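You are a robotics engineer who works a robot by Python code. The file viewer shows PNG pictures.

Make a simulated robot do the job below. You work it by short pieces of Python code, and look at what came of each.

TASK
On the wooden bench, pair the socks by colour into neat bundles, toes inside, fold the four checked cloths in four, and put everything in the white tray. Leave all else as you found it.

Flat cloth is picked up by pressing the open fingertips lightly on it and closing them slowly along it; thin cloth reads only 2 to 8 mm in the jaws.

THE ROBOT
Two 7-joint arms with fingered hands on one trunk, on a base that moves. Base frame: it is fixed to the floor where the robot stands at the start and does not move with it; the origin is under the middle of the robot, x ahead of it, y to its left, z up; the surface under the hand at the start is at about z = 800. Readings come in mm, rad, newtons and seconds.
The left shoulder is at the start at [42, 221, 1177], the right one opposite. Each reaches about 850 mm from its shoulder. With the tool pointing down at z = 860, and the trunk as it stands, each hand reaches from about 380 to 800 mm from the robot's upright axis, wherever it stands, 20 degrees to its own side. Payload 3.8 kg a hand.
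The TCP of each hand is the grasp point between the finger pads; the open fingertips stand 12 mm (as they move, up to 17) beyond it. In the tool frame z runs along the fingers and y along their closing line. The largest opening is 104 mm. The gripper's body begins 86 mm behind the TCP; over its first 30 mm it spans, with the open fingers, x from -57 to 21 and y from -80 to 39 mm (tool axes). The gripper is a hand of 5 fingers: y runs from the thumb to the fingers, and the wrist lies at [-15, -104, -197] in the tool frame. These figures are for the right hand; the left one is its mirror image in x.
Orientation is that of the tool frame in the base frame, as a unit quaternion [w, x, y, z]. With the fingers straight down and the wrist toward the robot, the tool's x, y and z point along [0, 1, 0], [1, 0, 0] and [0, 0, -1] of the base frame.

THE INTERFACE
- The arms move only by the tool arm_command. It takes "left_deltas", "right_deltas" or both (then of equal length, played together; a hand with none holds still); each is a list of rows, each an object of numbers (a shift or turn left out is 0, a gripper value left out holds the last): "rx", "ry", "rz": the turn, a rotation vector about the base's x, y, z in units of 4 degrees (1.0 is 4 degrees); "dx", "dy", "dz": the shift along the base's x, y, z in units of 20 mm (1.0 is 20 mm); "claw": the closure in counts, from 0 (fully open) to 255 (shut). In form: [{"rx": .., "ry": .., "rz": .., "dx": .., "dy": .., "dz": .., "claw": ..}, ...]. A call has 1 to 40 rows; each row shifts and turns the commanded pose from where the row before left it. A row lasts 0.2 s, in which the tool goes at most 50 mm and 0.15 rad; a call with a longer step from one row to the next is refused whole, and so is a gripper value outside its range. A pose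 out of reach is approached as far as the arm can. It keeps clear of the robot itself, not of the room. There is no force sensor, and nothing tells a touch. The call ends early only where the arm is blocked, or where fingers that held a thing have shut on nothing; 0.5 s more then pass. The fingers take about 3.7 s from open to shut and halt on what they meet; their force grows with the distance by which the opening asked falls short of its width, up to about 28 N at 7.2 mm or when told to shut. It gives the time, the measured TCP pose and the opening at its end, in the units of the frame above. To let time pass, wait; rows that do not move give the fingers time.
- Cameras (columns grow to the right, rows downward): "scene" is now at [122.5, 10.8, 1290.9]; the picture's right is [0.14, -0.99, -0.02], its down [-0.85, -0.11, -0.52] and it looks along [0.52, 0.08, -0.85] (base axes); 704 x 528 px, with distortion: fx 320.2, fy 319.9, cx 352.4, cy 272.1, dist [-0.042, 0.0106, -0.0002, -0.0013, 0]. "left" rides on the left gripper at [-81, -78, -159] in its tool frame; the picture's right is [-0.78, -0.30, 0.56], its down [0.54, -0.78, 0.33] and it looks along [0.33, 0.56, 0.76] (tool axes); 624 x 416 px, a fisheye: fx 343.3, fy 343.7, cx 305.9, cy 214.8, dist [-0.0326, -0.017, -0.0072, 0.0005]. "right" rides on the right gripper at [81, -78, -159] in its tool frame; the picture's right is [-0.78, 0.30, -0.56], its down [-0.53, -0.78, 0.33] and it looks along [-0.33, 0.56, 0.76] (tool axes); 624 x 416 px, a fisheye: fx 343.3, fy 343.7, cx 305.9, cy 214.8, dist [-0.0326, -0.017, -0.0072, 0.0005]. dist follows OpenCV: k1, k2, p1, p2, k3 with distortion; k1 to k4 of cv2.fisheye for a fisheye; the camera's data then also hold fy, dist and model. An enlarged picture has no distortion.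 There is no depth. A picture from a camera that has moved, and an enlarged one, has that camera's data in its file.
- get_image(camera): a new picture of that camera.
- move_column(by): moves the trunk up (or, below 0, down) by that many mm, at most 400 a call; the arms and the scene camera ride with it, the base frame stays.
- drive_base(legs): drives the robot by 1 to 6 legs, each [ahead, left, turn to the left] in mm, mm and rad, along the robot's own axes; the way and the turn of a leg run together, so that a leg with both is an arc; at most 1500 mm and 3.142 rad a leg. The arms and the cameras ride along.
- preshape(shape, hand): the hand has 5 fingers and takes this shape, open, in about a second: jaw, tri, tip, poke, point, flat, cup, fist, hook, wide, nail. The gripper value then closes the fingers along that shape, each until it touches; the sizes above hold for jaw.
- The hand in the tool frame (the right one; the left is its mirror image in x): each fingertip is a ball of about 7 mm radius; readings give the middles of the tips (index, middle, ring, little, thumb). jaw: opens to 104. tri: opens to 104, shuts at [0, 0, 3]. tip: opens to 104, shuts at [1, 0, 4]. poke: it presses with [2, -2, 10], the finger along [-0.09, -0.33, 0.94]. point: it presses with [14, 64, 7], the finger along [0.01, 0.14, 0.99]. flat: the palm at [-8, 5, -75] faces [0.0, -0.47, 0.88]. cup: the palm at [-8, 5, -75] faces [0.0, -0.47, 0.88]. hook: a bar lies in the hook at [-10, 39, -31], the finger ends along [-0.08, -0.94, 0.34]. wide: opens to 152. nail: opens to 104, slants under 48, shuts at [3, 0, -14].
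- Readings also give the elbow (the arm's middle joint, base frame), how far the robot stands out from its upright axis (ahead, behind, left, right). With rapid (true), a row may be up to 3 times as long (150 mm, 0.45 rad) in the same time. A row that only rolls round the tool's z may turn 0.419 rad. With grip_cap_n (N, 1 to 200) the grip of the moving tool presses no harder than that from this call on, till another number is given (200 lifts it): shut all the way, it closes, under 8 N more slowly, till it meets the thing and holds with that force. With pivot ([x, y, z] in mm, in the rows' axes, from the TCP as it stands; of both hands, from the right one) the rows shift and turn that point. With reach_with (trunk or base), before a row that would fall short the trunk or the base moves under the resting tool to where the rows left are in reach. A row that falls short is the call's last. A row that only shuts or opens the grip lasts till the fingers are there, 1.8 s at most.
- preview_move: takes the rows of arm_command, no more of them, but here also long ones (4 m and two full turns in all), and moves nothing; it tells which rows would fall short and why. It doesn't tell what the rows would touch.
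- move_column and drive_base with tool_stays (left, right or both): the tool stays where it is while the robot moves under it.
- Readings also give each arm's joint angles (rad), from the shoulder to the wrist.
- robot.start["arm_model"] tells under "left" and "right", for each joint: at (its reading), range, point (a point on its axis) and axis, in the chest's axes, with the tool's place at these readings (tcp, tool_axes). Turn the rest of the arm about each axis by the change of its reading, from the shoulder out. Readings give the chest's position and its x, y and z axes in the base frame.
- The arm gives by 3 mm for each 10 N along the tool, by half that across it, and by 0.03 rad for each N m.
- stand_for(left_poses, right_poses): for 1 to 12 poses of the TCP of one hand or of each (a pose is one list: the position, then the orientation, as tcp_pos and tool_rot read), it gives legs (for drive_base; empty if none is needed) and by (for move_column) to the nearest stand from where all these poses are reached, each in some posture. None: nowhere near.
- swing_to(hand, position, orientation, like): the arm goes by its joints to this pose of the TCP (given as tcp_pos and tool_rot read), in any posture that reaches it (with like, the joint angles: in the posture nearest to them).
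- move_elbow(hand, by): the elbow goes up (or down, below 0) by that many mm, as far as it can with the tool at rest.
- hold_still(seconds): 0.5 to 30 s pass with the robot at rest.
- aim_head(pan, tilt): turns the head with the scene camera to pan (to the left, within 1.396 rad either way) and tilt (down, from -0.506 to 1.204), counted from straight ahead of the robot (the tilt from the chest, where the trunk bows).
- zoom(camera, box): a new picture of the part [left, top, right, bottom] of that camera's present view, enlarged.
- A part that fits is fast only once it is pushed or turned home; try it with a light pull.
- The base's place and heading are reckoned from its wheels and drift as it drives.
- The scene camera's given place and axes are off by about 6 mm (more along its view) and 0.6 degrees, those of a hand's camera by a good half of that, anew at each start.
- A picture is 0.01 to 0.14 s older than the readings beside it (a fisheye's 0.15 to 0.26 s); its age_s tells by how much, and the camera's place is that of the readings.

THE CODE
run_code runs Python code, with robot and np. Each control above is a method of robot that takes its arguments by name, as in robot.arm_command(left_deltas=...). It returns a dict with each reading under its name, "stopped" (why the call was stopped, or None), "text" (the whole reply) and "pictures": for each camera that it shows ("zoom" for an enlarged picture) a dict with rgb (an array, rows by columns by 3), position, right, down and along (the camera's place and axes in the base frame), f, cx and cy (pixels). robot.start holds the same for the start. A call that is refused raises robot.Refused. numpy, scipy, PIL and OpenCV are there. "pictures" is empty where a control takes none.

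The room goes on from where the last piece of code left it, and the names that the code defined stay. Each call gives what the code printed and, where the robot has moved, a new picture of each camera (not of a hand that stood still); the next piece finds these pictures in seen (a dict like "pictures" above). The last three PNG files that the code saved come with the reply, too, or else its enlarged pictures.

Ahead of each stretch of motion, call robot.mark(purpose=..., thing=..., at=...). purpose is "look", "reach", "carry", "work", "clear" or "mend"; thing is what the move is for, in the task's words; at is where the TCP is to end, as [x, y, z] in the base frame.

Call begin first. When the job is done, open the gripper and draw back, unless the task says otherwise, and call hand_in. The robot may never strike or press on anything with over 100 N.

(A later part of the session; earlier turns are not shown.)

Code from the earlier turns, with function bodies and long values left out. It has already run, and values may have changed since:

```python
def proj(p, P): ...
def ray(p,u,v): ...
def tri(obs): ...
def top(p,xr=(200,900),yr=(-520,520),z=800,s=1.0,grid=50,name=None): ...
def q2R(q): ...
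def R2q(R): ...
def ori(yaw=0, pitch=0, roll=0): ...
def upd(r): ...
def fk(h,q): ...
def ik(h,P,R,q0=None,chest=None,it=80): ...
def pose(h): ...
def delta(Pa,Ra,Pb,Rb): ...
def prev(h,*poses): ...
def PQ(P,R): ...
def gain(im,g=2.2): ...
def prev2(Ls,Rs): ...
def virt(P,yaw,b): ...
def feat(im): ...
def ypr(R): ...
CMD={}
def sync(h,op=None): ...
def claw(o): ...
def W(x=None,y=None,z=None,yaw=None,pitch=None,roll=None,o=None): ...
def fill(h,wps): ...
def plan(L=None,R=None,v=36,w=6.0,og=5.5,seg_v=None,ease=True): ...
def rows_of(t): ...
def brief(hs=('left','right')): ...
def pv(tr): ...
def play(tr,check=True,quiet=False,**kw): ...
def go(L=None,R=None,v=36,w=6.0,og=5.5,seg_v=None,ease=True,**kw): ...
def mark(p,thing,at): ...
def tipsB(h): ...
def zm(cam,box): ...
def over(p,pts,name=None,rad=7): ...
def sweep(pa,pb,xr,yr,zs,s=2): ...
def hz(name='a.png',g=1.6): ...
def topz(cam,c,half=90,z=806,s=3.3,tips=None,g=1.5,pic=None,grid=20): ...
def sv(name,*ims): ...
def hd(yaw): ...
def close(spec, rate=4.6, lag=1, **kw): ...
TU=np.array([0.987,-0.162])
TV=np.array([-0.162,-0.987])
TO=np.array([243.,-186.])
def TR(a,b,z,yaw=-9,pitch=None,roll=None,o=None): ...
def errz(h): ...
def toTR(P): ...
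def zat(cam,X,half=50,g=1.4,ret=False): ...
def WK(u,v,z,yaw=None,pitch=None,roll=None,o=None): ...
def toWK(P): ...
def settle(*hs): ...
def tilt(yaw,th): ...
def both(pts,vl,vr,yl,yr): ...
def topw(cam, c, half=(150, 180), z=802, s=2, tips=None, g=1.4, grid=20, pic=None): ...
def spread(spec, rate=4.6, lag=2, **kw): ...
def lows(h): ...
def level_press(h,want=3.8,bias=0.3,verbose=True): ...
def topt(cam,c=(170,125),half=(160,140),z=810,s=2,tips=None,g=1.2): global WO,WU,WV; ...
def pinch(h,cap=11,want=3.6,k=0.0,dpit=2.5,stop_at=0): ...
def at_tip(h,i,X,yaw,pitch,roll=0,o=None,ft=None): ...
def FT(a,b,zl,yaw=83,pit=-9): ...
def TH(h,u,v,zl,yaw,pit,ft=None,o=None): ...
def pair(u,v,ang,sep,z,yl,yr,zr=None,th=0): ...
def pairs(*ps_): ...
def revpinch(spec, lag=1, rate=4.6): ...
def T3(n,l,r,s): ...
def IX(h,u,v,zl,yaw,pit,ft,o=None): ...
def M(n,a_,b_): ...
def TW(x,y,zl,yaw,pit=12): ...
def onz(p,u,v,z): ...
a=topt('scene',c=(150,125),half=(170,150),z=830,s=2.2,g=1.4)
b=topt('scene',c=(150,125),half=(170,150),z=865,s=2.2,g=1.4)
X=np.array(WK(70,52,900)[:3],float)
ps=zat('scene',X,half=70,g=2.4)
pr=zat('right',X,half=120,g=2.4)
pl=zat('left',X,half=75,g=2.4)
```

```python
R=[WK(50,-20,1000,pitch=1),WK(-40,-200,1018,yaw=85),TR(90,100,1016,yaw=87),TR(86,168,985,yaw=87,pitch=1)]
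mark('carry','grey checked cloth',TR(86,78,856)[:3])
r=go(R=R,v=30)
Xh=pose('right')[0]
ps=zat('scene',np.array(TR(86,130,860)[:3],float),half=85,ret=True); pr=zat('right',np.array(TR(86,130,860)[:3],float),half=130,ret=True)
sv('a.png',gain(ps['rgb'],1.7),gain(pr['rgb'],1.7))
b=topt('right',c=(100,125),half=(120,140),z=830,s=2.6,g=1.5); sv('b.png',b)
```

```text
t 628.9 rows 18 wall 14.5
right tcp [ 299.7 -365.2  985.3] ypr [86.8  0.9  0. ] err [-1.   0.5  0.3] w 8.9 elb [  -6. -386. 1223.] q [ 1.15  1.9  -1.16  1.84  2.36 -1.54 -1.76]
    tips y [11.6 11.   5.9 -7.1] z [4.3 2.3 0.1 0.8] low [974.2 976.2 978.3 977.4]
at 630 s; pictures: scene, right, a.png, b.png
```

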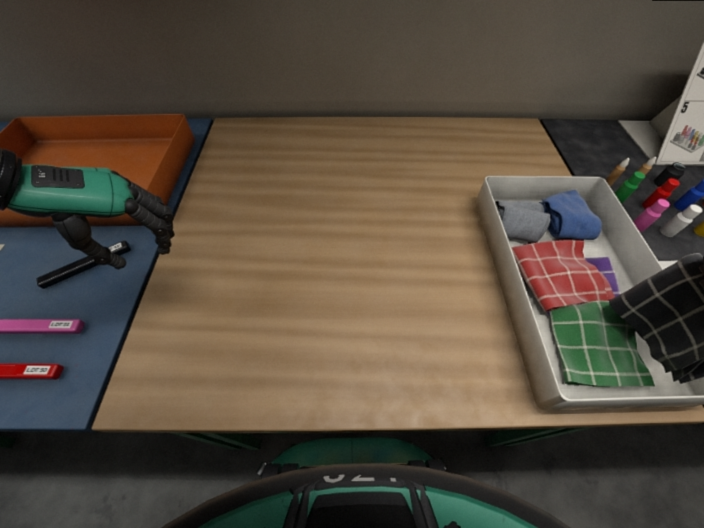

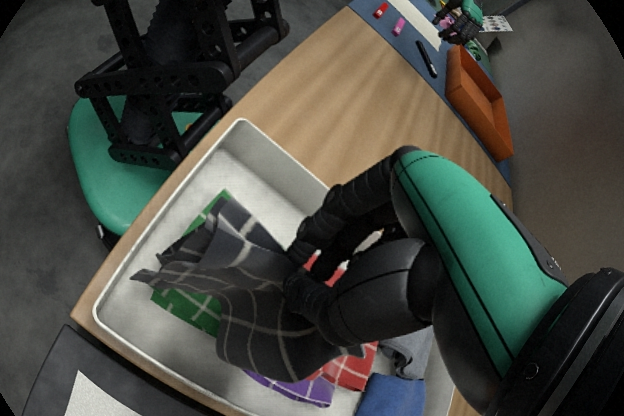

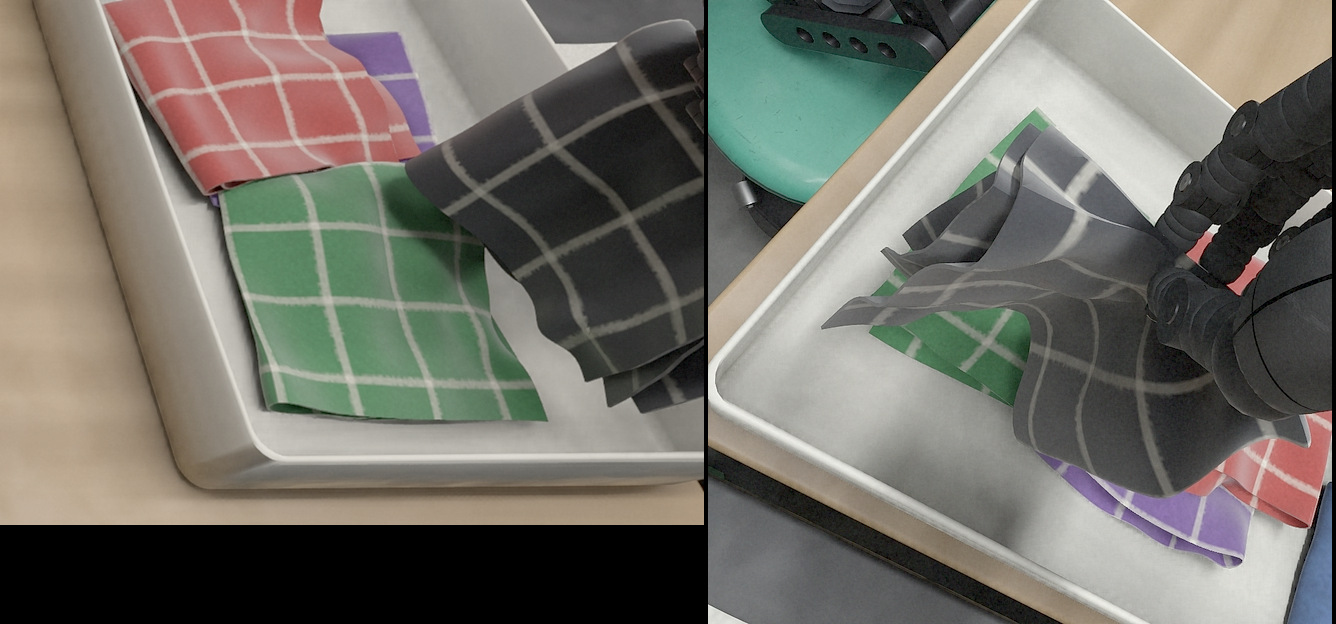

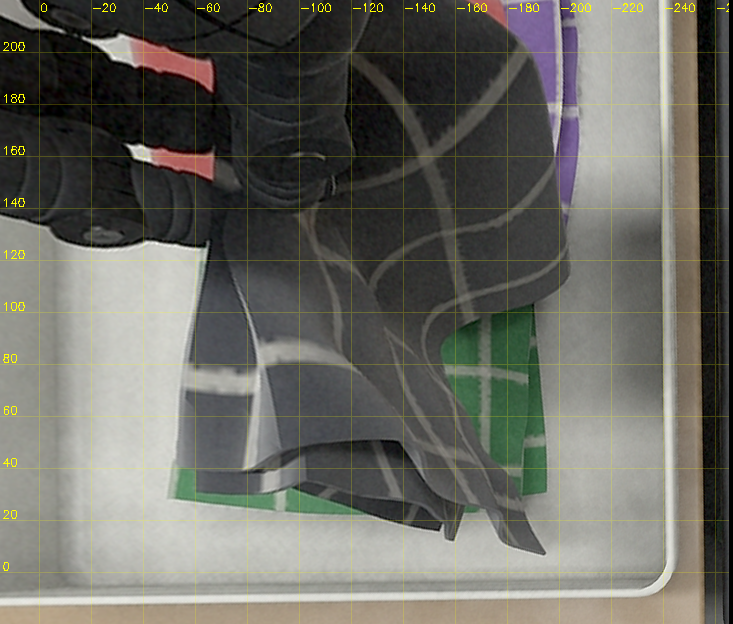

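```python
for n,obs in dict(gNL=[(ps,268,402),(pr,1035-708,108)],gNR=[(ps,547,420),(pr,878-708,322)],gX=[(ps,492,384),(pr,980-708,335)],c1=[(ps,587,380),(pr,903-708,238)],c2=[(ps,610,405),(pr,882-708,248)],c4=[(ps,640,412),(pr,822-708,327)],rim=[(ps,262,452),(pr,1035-708,-8)]).items():
    X,e=tri(obs); print(n,toTR(X),X[2],e)
d=ray(ps,405,170); c=np.array(ps['position'])
for z in (850,860,870): print(z,toTR(c+d*(z-c[2])/d[2]))
for K in ([TR(86,160,952,88,1),TR(86,135,922,88,-3),TR(86,104,886,88,-9),TR(86,76,860,88,-15)],):
    print(pv(plan(None,K)))
```

```text
gNL [29. 46.] 823.1 [0.2 0.2]
gNR [ 27. 187.] 814.7 [6. 6.]
gX [ 57. 169.] 817.2 [18.4 18.4]
c1 [ 21. 165.] 868.3 [4.5 4.5]
c2 [ 14. 172.] 864.5 [1.3 1.3]
c4 [ 16. 205.] 844.6 [1.2 1.2]
rim [-7. 10.] 861.4 [4.6 4.6]
850 [142. 148.]
860 [137. 139.]
870 [132. 130.]
every row is in reach
at 631 s; pictures: scene
```

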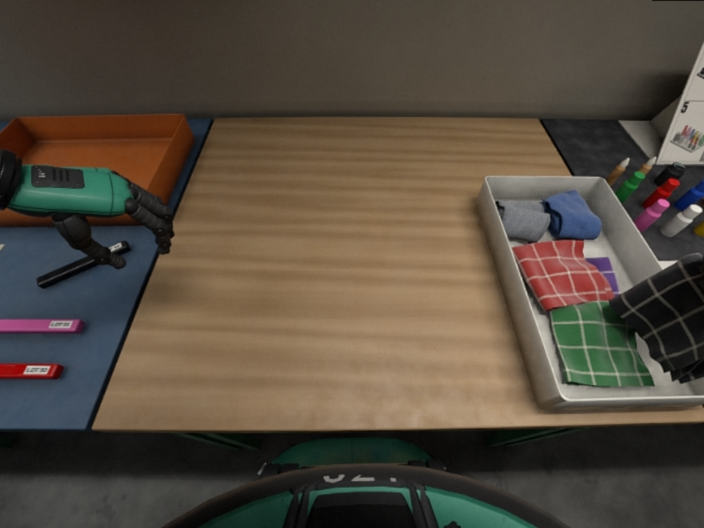

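```python
R=[TR(91,188,974,85,1),TR(92,172,956,85,0),TR(92,146,935,85,-3),TR(92,118,904,85,-7),TR(92,95,877,85,-11),TR(92,77,859,85,-15)]
r=go(R=R,v=18)
ps=zat('scene',np.array(TR(86,130,840)[:3],float),half=75,ret=True); pr=zat('right',np.array(TR(86,120,840)[:3],float),half=140,ret=True)
sv('a.png',gain(ps['rgb'],1.9),gain(pr['rgb'],1.9))
b=topt('right',c=(100,125),half=(120,140),z=830,s=2.6,g=1.8); sv('b.png',b)
```

```text
t 634.2 rows 12 wall 19.5
right tcp [ 321.6 -275.6  859.6] ypr [ 84.8 -15.1  -0.2] err [0.3 1.3 0.6] w 8.6 elb [  34. -399. 1200.] q [ 0.97  1.75 -1.24  2.18  1.85 -1.06 -1.32]
    tips y [10.6 11.   5.9 -7.1] z [3.3 2.3 0.1 0.8] low [846.6 847.6 851.1 853.7]
at 634 s; pictures: scene, right, a.png, b.png
```

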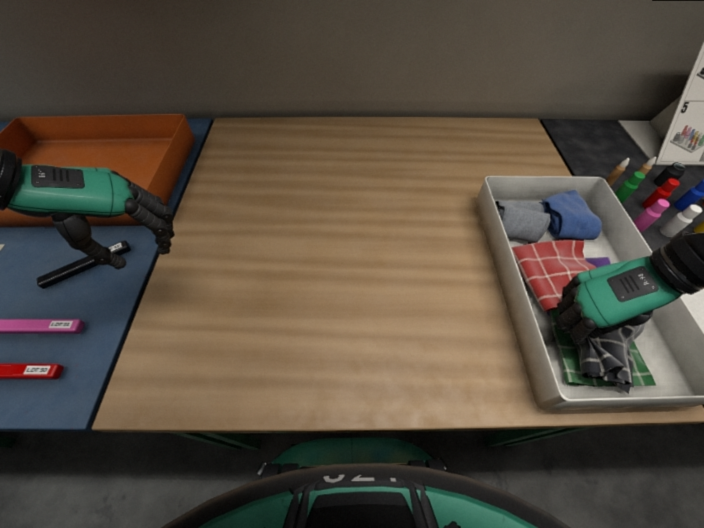

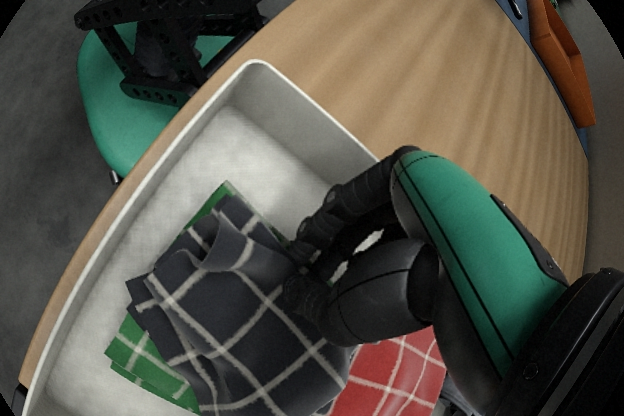

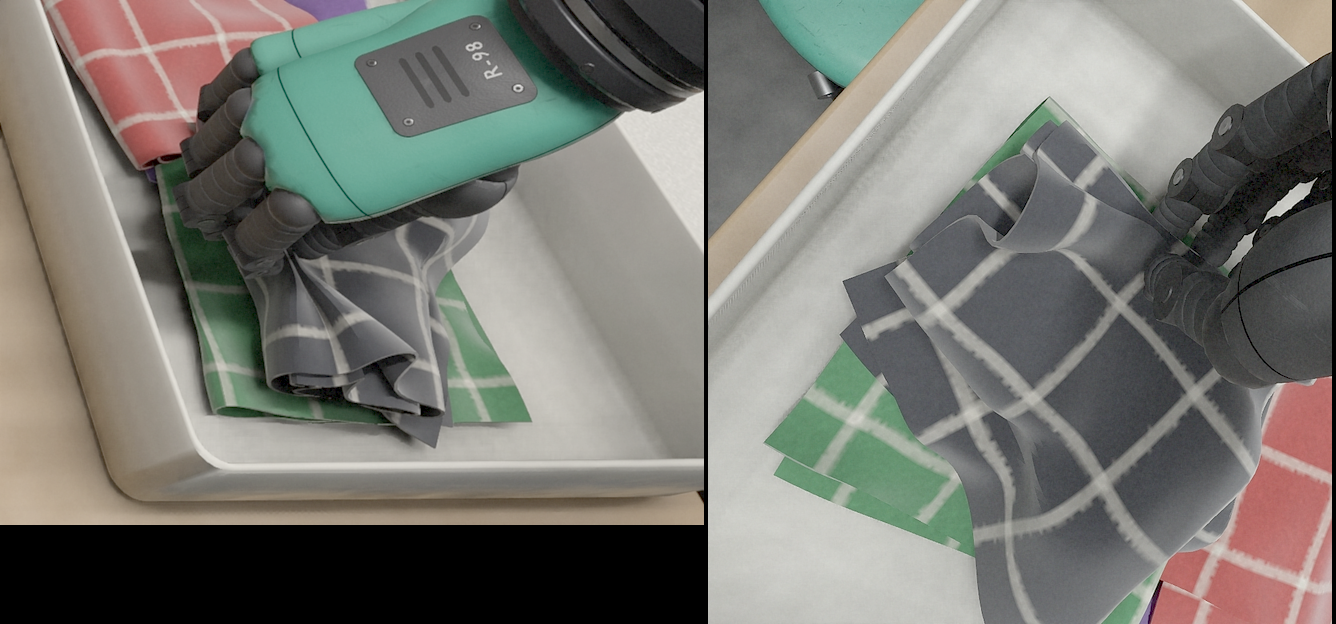

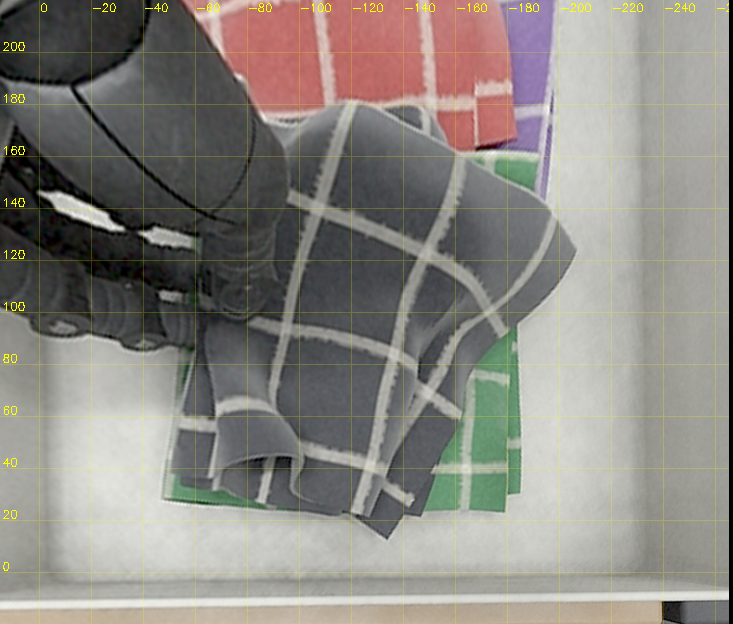

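```python
mark('mend','grey checked cloth, corner rolled under in the tray',TR(92,198,980)[:3])
R=[TR(92,105,905,84,-9),TR(92,150,965,83,-4),TR(92,198,982,82,-6)]
r=go(R=R,v=24)
ps=zat('scene',np.array(TR(86,160,850)[:3],float),half=75,ret=True); pr=zat('right',np.array(TR(86,170,850)[:3],float),half=130,ret=True)
sv('a.png',gain(ps['rgb'],1.9),gain(pr['rgb'],1.9))
```

```text
t 636.5 rows 9 wall 13.9
right tcp [ 301.4 -396.2  983.1] ypr [82.  -5.9 -0.1] err [-0.3  0.1  1.1] w 8.6 elb [  -8. -384. 1230.] q [ 1.1   1.92 -1.11  1.82  2.28 -1.49 -1.7 ]
    tips y [12.  11.   5.9 -7.1] z [3.5 2.3 0.1 0.8] low [971.4 972.7 975.4 976. ]
at 637 s; pictures: scene, right, a.png
```

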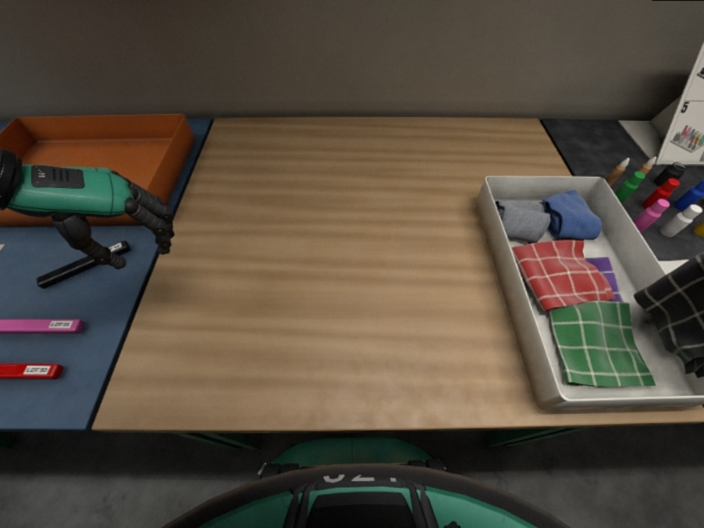

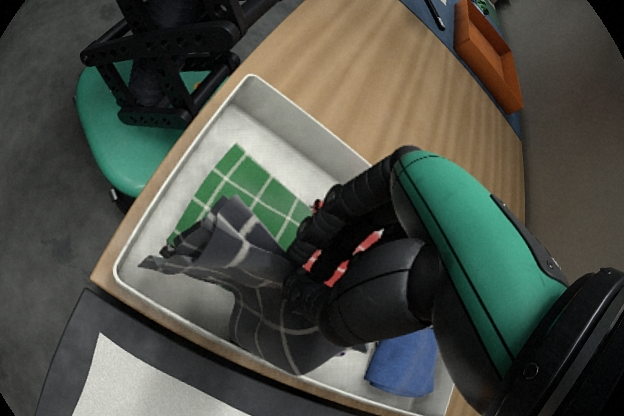

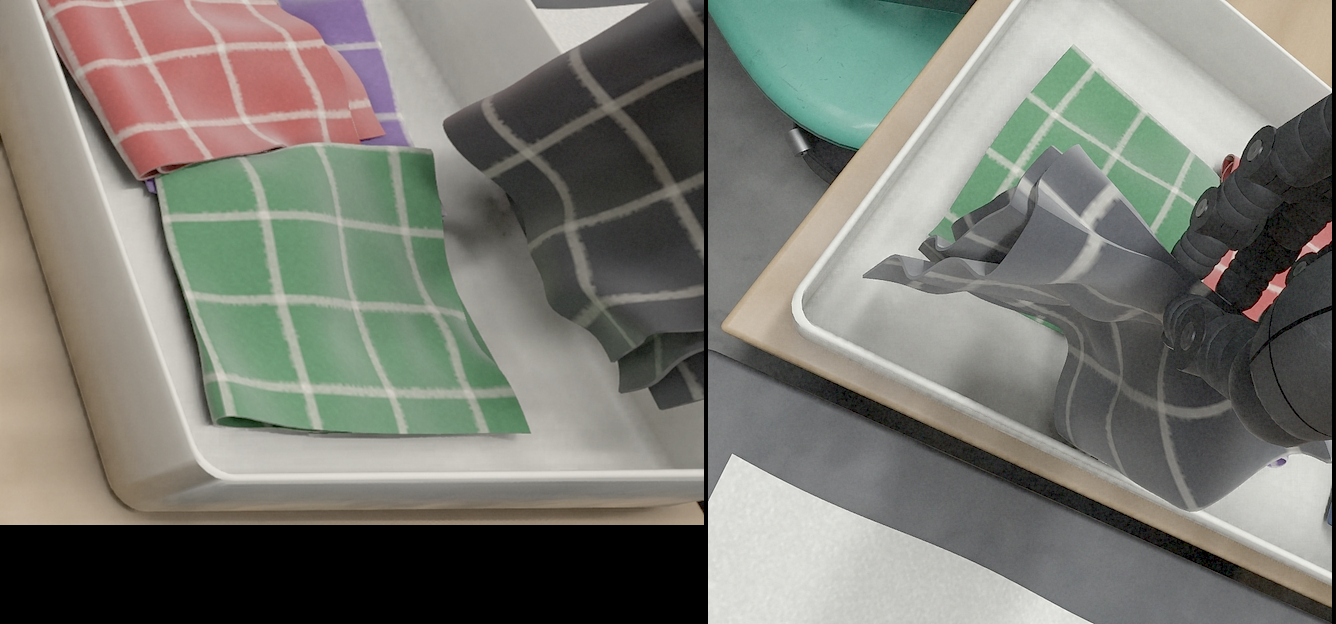

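```python
for n,obs in dict(g1=[(ps,303,388),(pr,1057-708,115)],g2=[(ps,281,300),(pr,1113-708,152)],g3=[(ps,265,217),(pr,1175-708,190)],c1=[(ps,616,362),(pr,953-708,232)],c2=[(ps,620,393),(pr,919-708,250)],c4=[(ps,660,408),(pr,863-708,277)]).items():
    X,e=tri(obs); print(n,toTR(X),X[2],e)
d=ray(ps,443,125); c=np.array(ps['position']); T=pose('right')[0]+np.array([0,0,-8])
for z in (840,850,860,870,880,890):
    X=c+d*(z-c[2])/d[2]; print(z,toTR(X),np.linalg.norm(X-T).round())
for px in ((432,150),(398,150),(325,145),(403,229),(338,221),(345,302)):
    d=ray(ps,*px); print(px,[(z,toTR(c+d*(z-c[2])/d[2]).tolist()) for z in (815,830,845)])
```

```text
g1 [40. 90.] 824.0 [1.6 1.6]
g2 [77. 92.] 830.4 [0.8 0.8]
g3 [116.  95.] 839.6 [2.3 2.3]
c1 [ 32. 186.] 870.0 [3.9 3.9]
c2 [ 24. 197.] 855.0 [3. 3.]
c4 [ 16. 215.] 850.3 [6.6 6.6]
840 [161. 202.] 152.0
850 [156. 192.] 141.0
860 [150. 182.] 130.0
870 [145. 171.] 121.0
880 [139. 161.] 113.0
890 [134. 150.] 106.0
(432, 150) [(815, [160.0, 215.0]), (830, [153.0, 200.0]), (845, [145.0, 185.0])]
(398, 150) [(815, [160.0, 198.0]), (830, [153.0, 183.0]), (845, [145.0, 168.0])]
(325, 145) [(815, [164.0, 161.0]), (830, [156.0, 148.0]), (845, [148.0, 134.0])]
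(403, 229) [(815, [117.0, 179.0]), (830, [111.0, 165.0]), (845, [104.0, 151.0])]
(338, 221) [(815, [122.0, 149.0]), (830, [115.0, 136.0]), (845, [109.0, 123.0])]
(345, 302) [(815, [81.0, 134.0]), (830, [75.0, 121.0]), (845, [70.0, 109.0])]
at 637 s; pictures: none, as the robot has not moved
```

```python
mark('carry','grey checked cloth',TR(86,64,858)[:3])
R=[TR(83,197,958,82,-8,-10),TR(82,186,946,82,-9,-10),TR(82,160,941,82,-10,-10),TR(82,135,933,82,-11,-10)]
r=go(R=R,v=14)
ps=zat('scene',np.array(TR(86,150,850)[:3],float),half=75,ret=True); pr=zat('right',np.array(TR(86,150,850)[:3],float),half=130,ret=True)
sv('a.png',gain(ps['rgb'],1.9),gain(pr['rgb'],1.9))
```

```text
t 639.2 rows 8 wall 11.1
right tcp [ 301.7 -332.8  933.4] ypr [ 82.  -11.1 -10. ] err [-0.4 -0.3  0.4] w 8.6 elb [ -41. -367. 1242.] q [ 1.14  2.06 -1.28  2.18  2.14 -1.09 -1.68]
    tips y [12.  11.   5.9 -7.1] z [3.5 2.3 0.1 0.8] low [919.4 923.9 929.8 926.7]
at 640 s; pictures: scene, right, a.png
```

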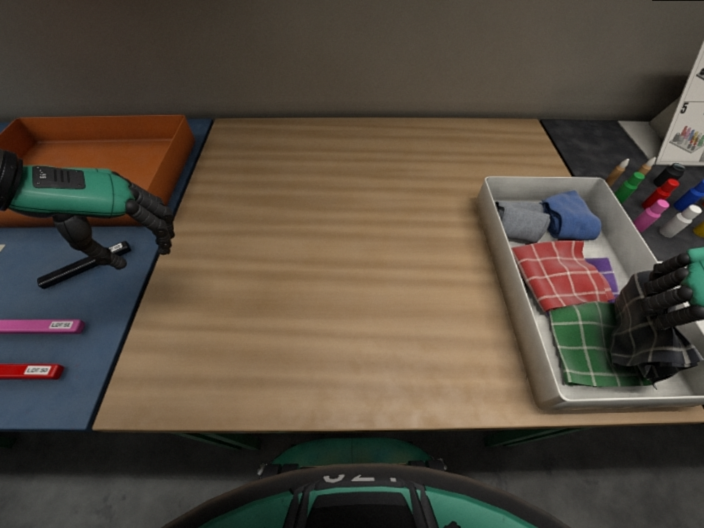

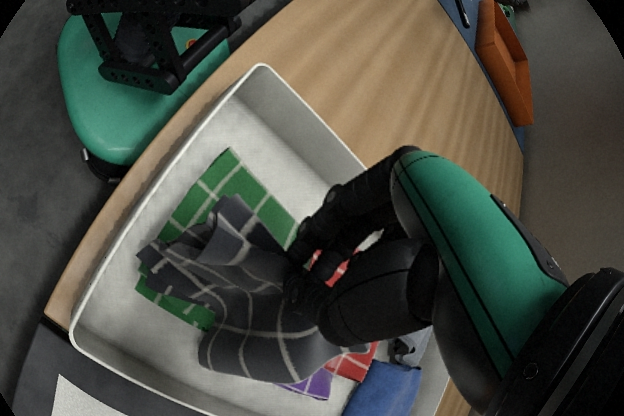

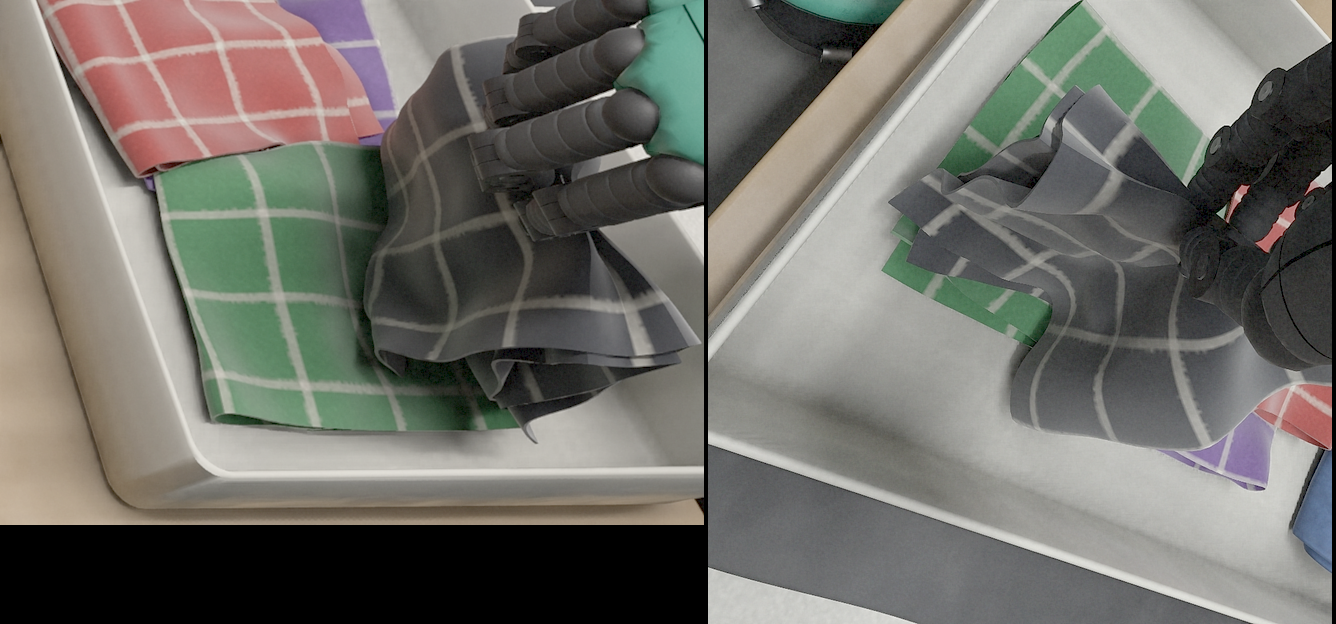

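```python
R=[TR(84,110,918,82,-12,-9),TR(86,86,895,82,-14,-8),TR(88,68,872,82,-15,-7),TR(89,59,857,82,-16,-6)]
r=go(R=R,v=14)
ps=zat('scene',np.array(TR(86,120,840)[:3],float),half=75,ret=True); pr=zat('right',np.array(TR(86,120,840)[:3],float),half=140,ret=True)
sv('a.png',gain(ps['rgb'],1.9),gain(pr['rgb'],1.9))
b=topt('right',c=(100,125),half=(120,140),z=835,s=2.6,g=1.8); sv('b.png',b)
```

```text
t 641.8 rows 9 wall 13.8
right tcp [ 321.1 -258.   856.8] ypr [ 82.  -16.   -5.9] err [-0.2  0.7 -0.2] w 8.6 elb [  23. -396. 1210.] q [ 0.96  1.8  -1.28  2.3   1.74 -0.92 -1.24]
    tips y [10.8 11.   5.9 -7.1] z [4.  2.3 0.1 0.8] low [842.2 845.6 850.8 850.8]
at 642 s; pictures: scene, right, a.png, b.png
```

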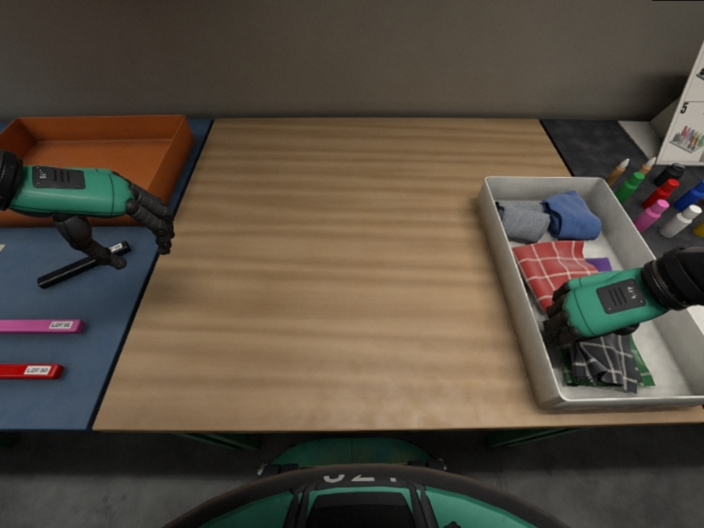

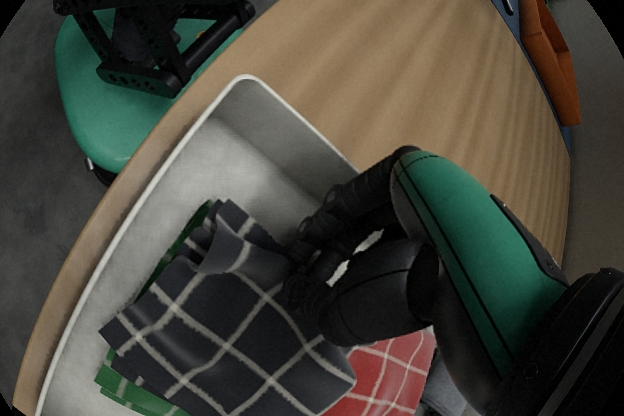

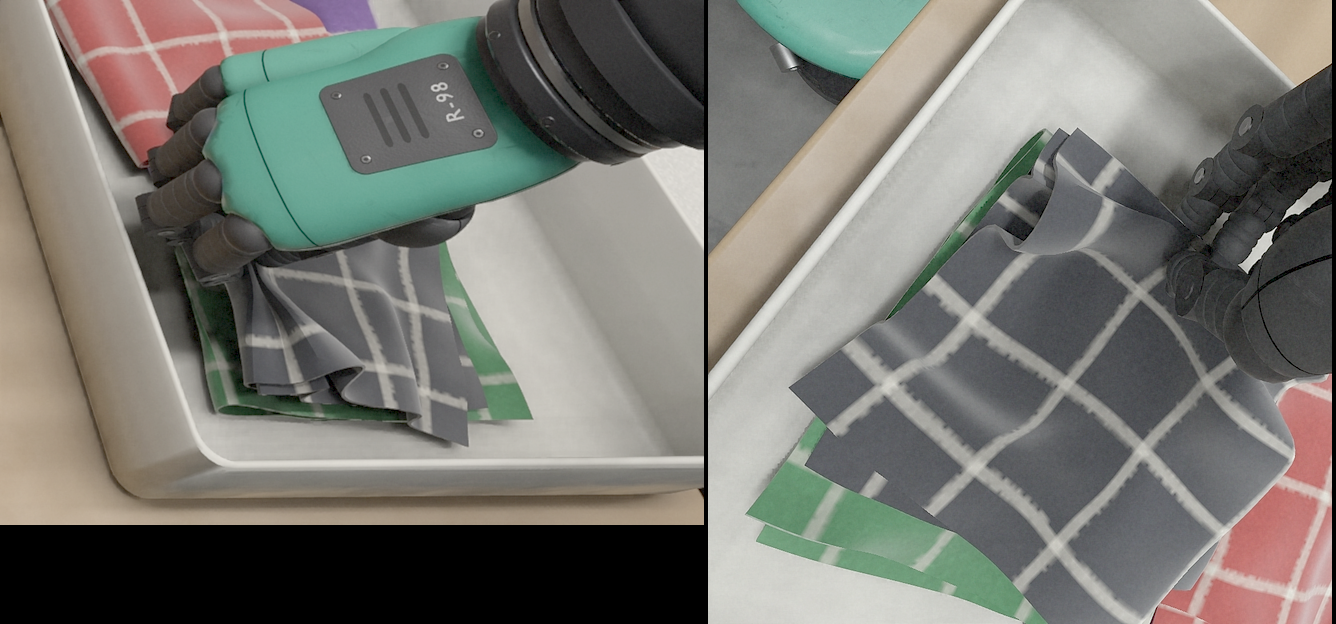

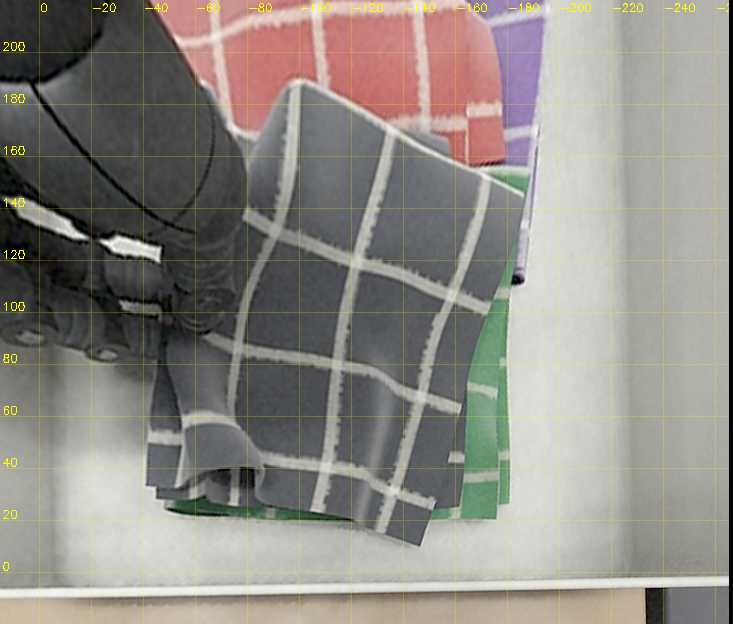

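```python
p1=zat('right',np.array(TR(155,150,840)[:3],float),half=50,g=2.2)
p2=zat('right',np.array(TR(35,110,835)[:3],float),half=70,g=2.2)
p3=zat('scene',np.array(TR(35,110,835)[:3],float),half=32,g=2.2)
sv('a.png',p1,p2,p3)
```

```text
at 642 s; pictures: a.png
```

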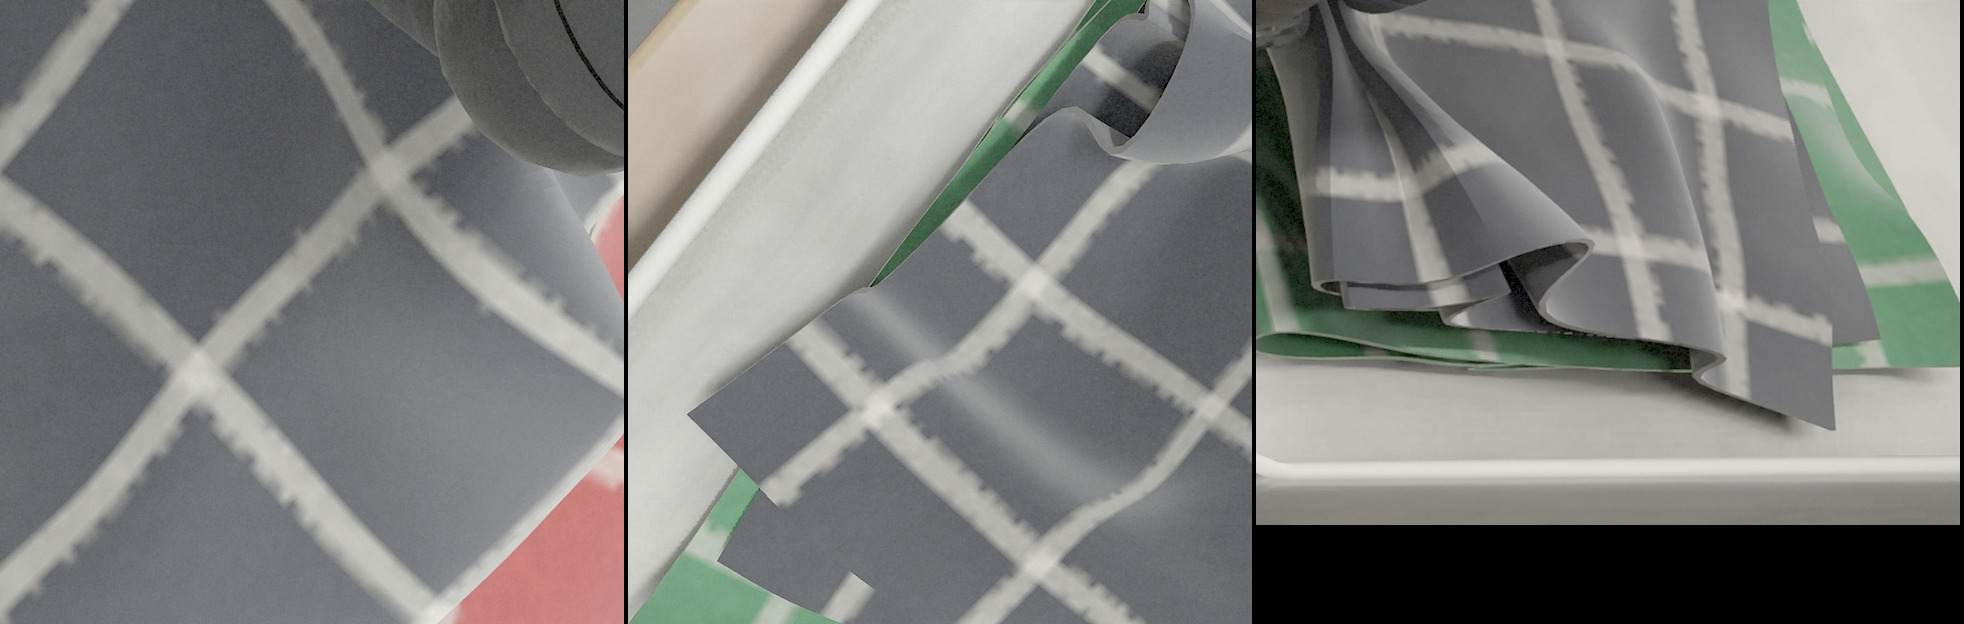

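```python
CMD['right'][6]=12
mark('clear','grey checked cloth',TR(85,90,925)[:3])
R=[TR(89,56,858,82,-12,-6,22),TR(89,53,862,82,-8,-5,31),TR(88,58,890,82,-6,-3,34),TR(85,90,925,82,-3,0,36)]
r=go(R=R,v=20,og=4.5,seg_v=[8,8,16,24])
ps=zat('scene',np.array(TR(86,120,840)[:3],float),half=75,ret=True); pr=zat('right',np.array(TR(86,120,840)[:3],float),half=140,ret=True)
sv('a.png',gain(ps['rgb'],1.9),gain(pr['rgb'],1.9))
b=topt('right',c=(100,125),half=(120,140),z=840,s=2.6,g=1.8); sv('b.png',b)
```

```text
t 644.0 rows 9 wall 7.9
right tcp [ 311.9 -288.9  925.9] ypr [81.9 -3.  -0.1] err [-0.4 -0.3  0.9] w 34.6 elb [  -2. -387. 1225.] q [ 1.06  1.9  -1.23  2.12  2.24 -1.18 -1.54]
    tips y [ 24.7  25.2  24.9 -26. ] z [4.3 4.6 0.4 3.1] low [913.3 913.  917.3 917.2]
at 644 s; pictures: scene, right, a.png, b.png
```

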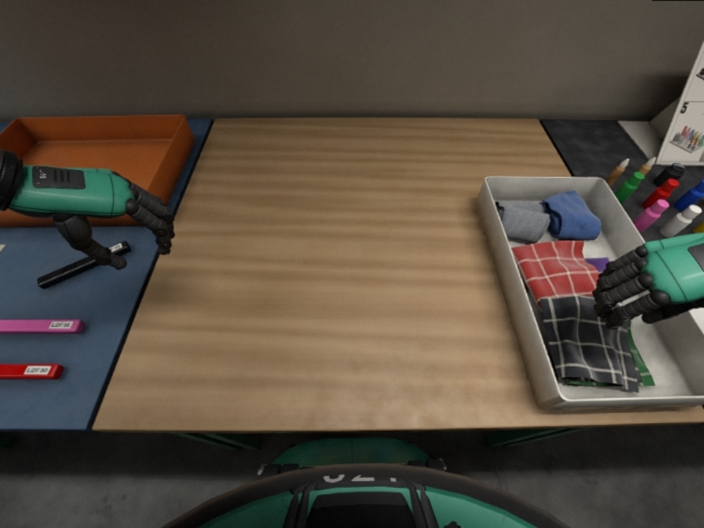

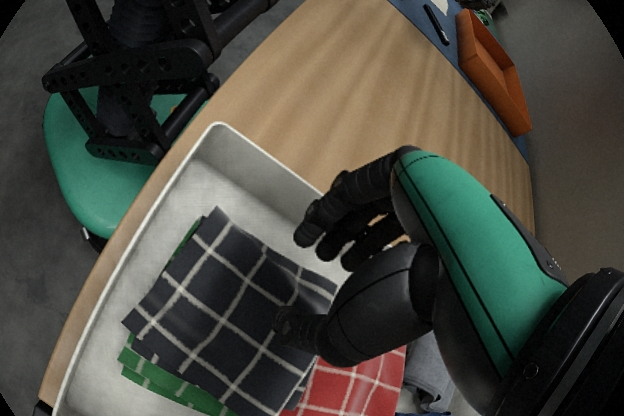

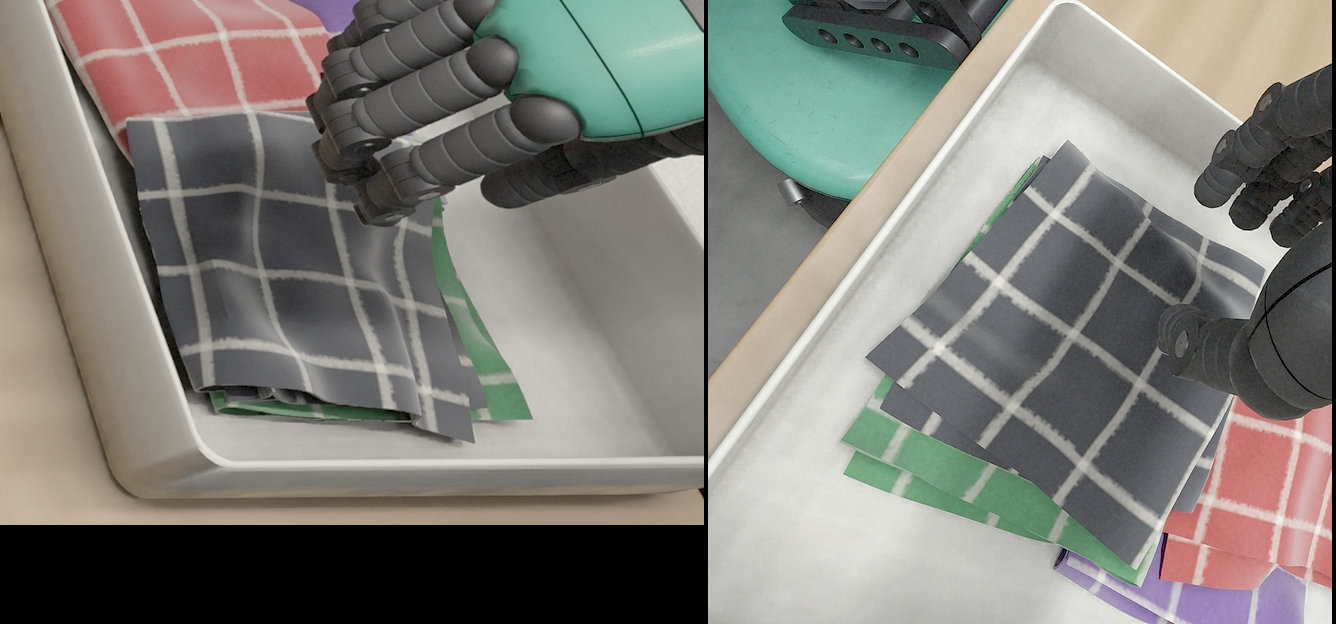

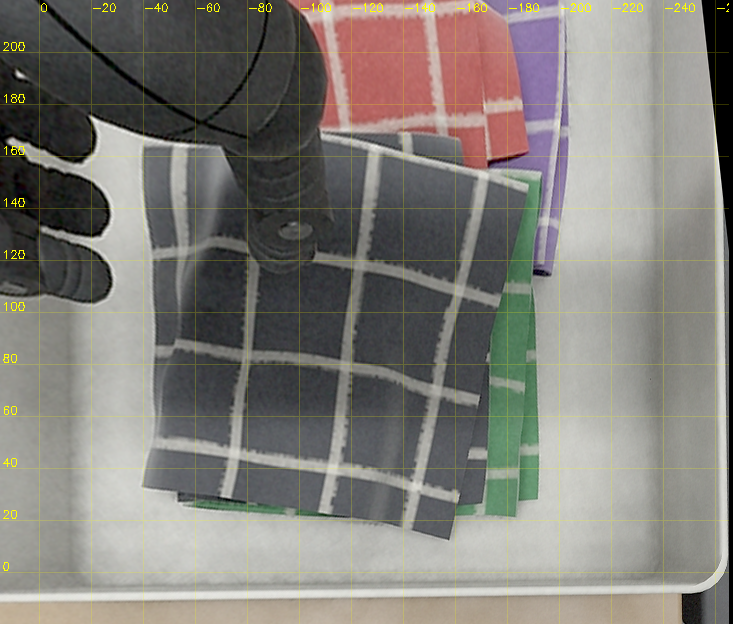

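```python
p3=zat('scene',np.array(TR(28,100,832)[:3],float),half=30,g=2.4)
p2=zat('right',np.array(TR(28,100,832)[:3],float),half=75,g=2.4)
p1=zat('right',np.array(TR(150,150,840)[:3],float),half=50,g=2.4)
sv('a.png',p3,p2,p1)
p4=zat('scene',np.array(TR(28,75,832)[:3],float),half=16,g=2.8)
p5=zat('left',np.array(TR(90,100,845)[:3],float),half=35,g=2.0)
sv('b.png',p4,p5)
for n,obs in dict(x1=[(ps,262,276),(pr,1113-708,259)],x2=[(ps,257,196),(pr,1178-708,300)],x3=[(ps,348,283),(pr,1075-708,334)],FL=[(ps,128,120),(pr,1264-708,268)],NL=[(ps,200,390),(pr,1069-708,141)],NR=[(ps,475,442),(pr,865-708,356)]).items():
    X,e=tri(obs); print(n,toTR(X),X[2],e)
```

```text
x1 [80. 79.] 838.1 [1.1 1.1]
x2 [115.  84.] 849.5 [1.5 1.5]
x3 [ 79. 117.] 837.6 [2.6 2.6]
FL [158.  42.] 843.9 [1.9 1.9]
NL [33. 36.] 831.4 [2.1 2.1]
NR [ 12. 157.] 816.4 [0.9 0.9]
at 644 s; pictures: a.png, b.png
```

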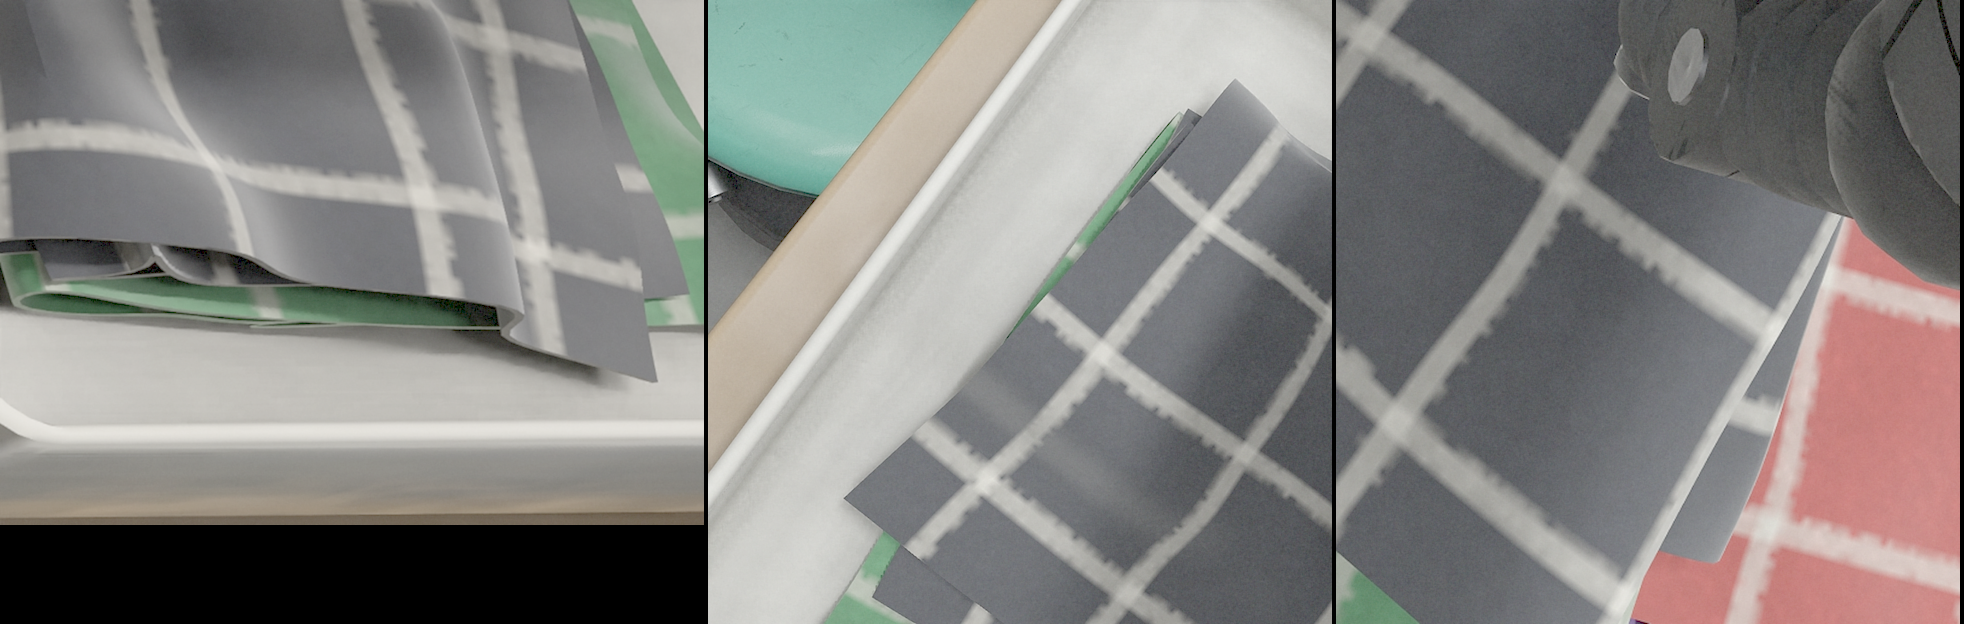

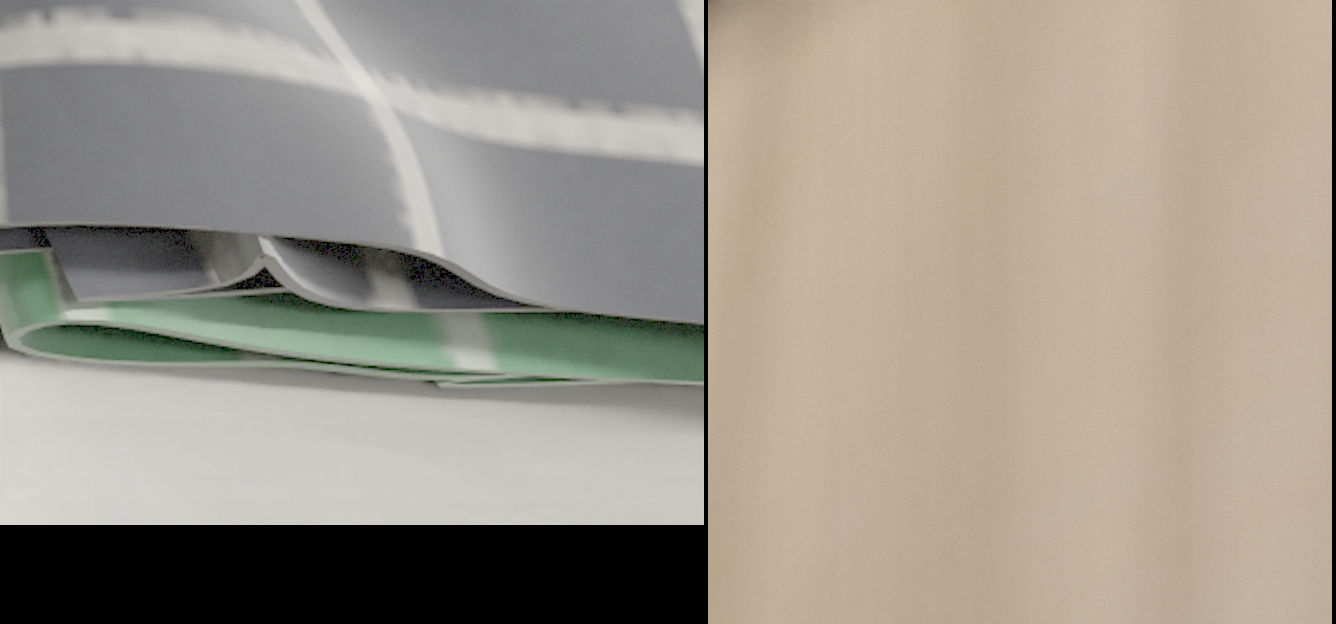

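```python
R=[TR(70,85,1000,76,0,0,62),TR(60,60,1060,68,0,0,84)]
mark('clear','white tray',R[-1][:3])
r=go(R=R,v=34)
ps=zat('scene',np.array(TR(190,125,835)[:3],float),half=135,ret=True)
a=topt('scene',c=(210,125),half=(230,150),z=835,s=2,g=1.5)
sv('a.png',gain(ps['rgb'],1.6)); sv('b.png',a)
```

```text
t 646.5 rows 10 wall 2.4
right tcp [ 291.5 -254.1 1060.6] ypr [68. -0.  0.] err [-1.   0.8  0.6] w 85.9 elb [ -63. -353. 1249.] q [ 1.25  2.13 -1.    2.28  2.46 -1.3  -1.19]
    tips y [ 49.   48.8  49.5 -50.2] z [ 4.1  4.1 -0.3  2.9] low [1049.5 1049.5 1053.9 1050.7]
at 646 s; pictures: scene, right, a.png, b.png
```

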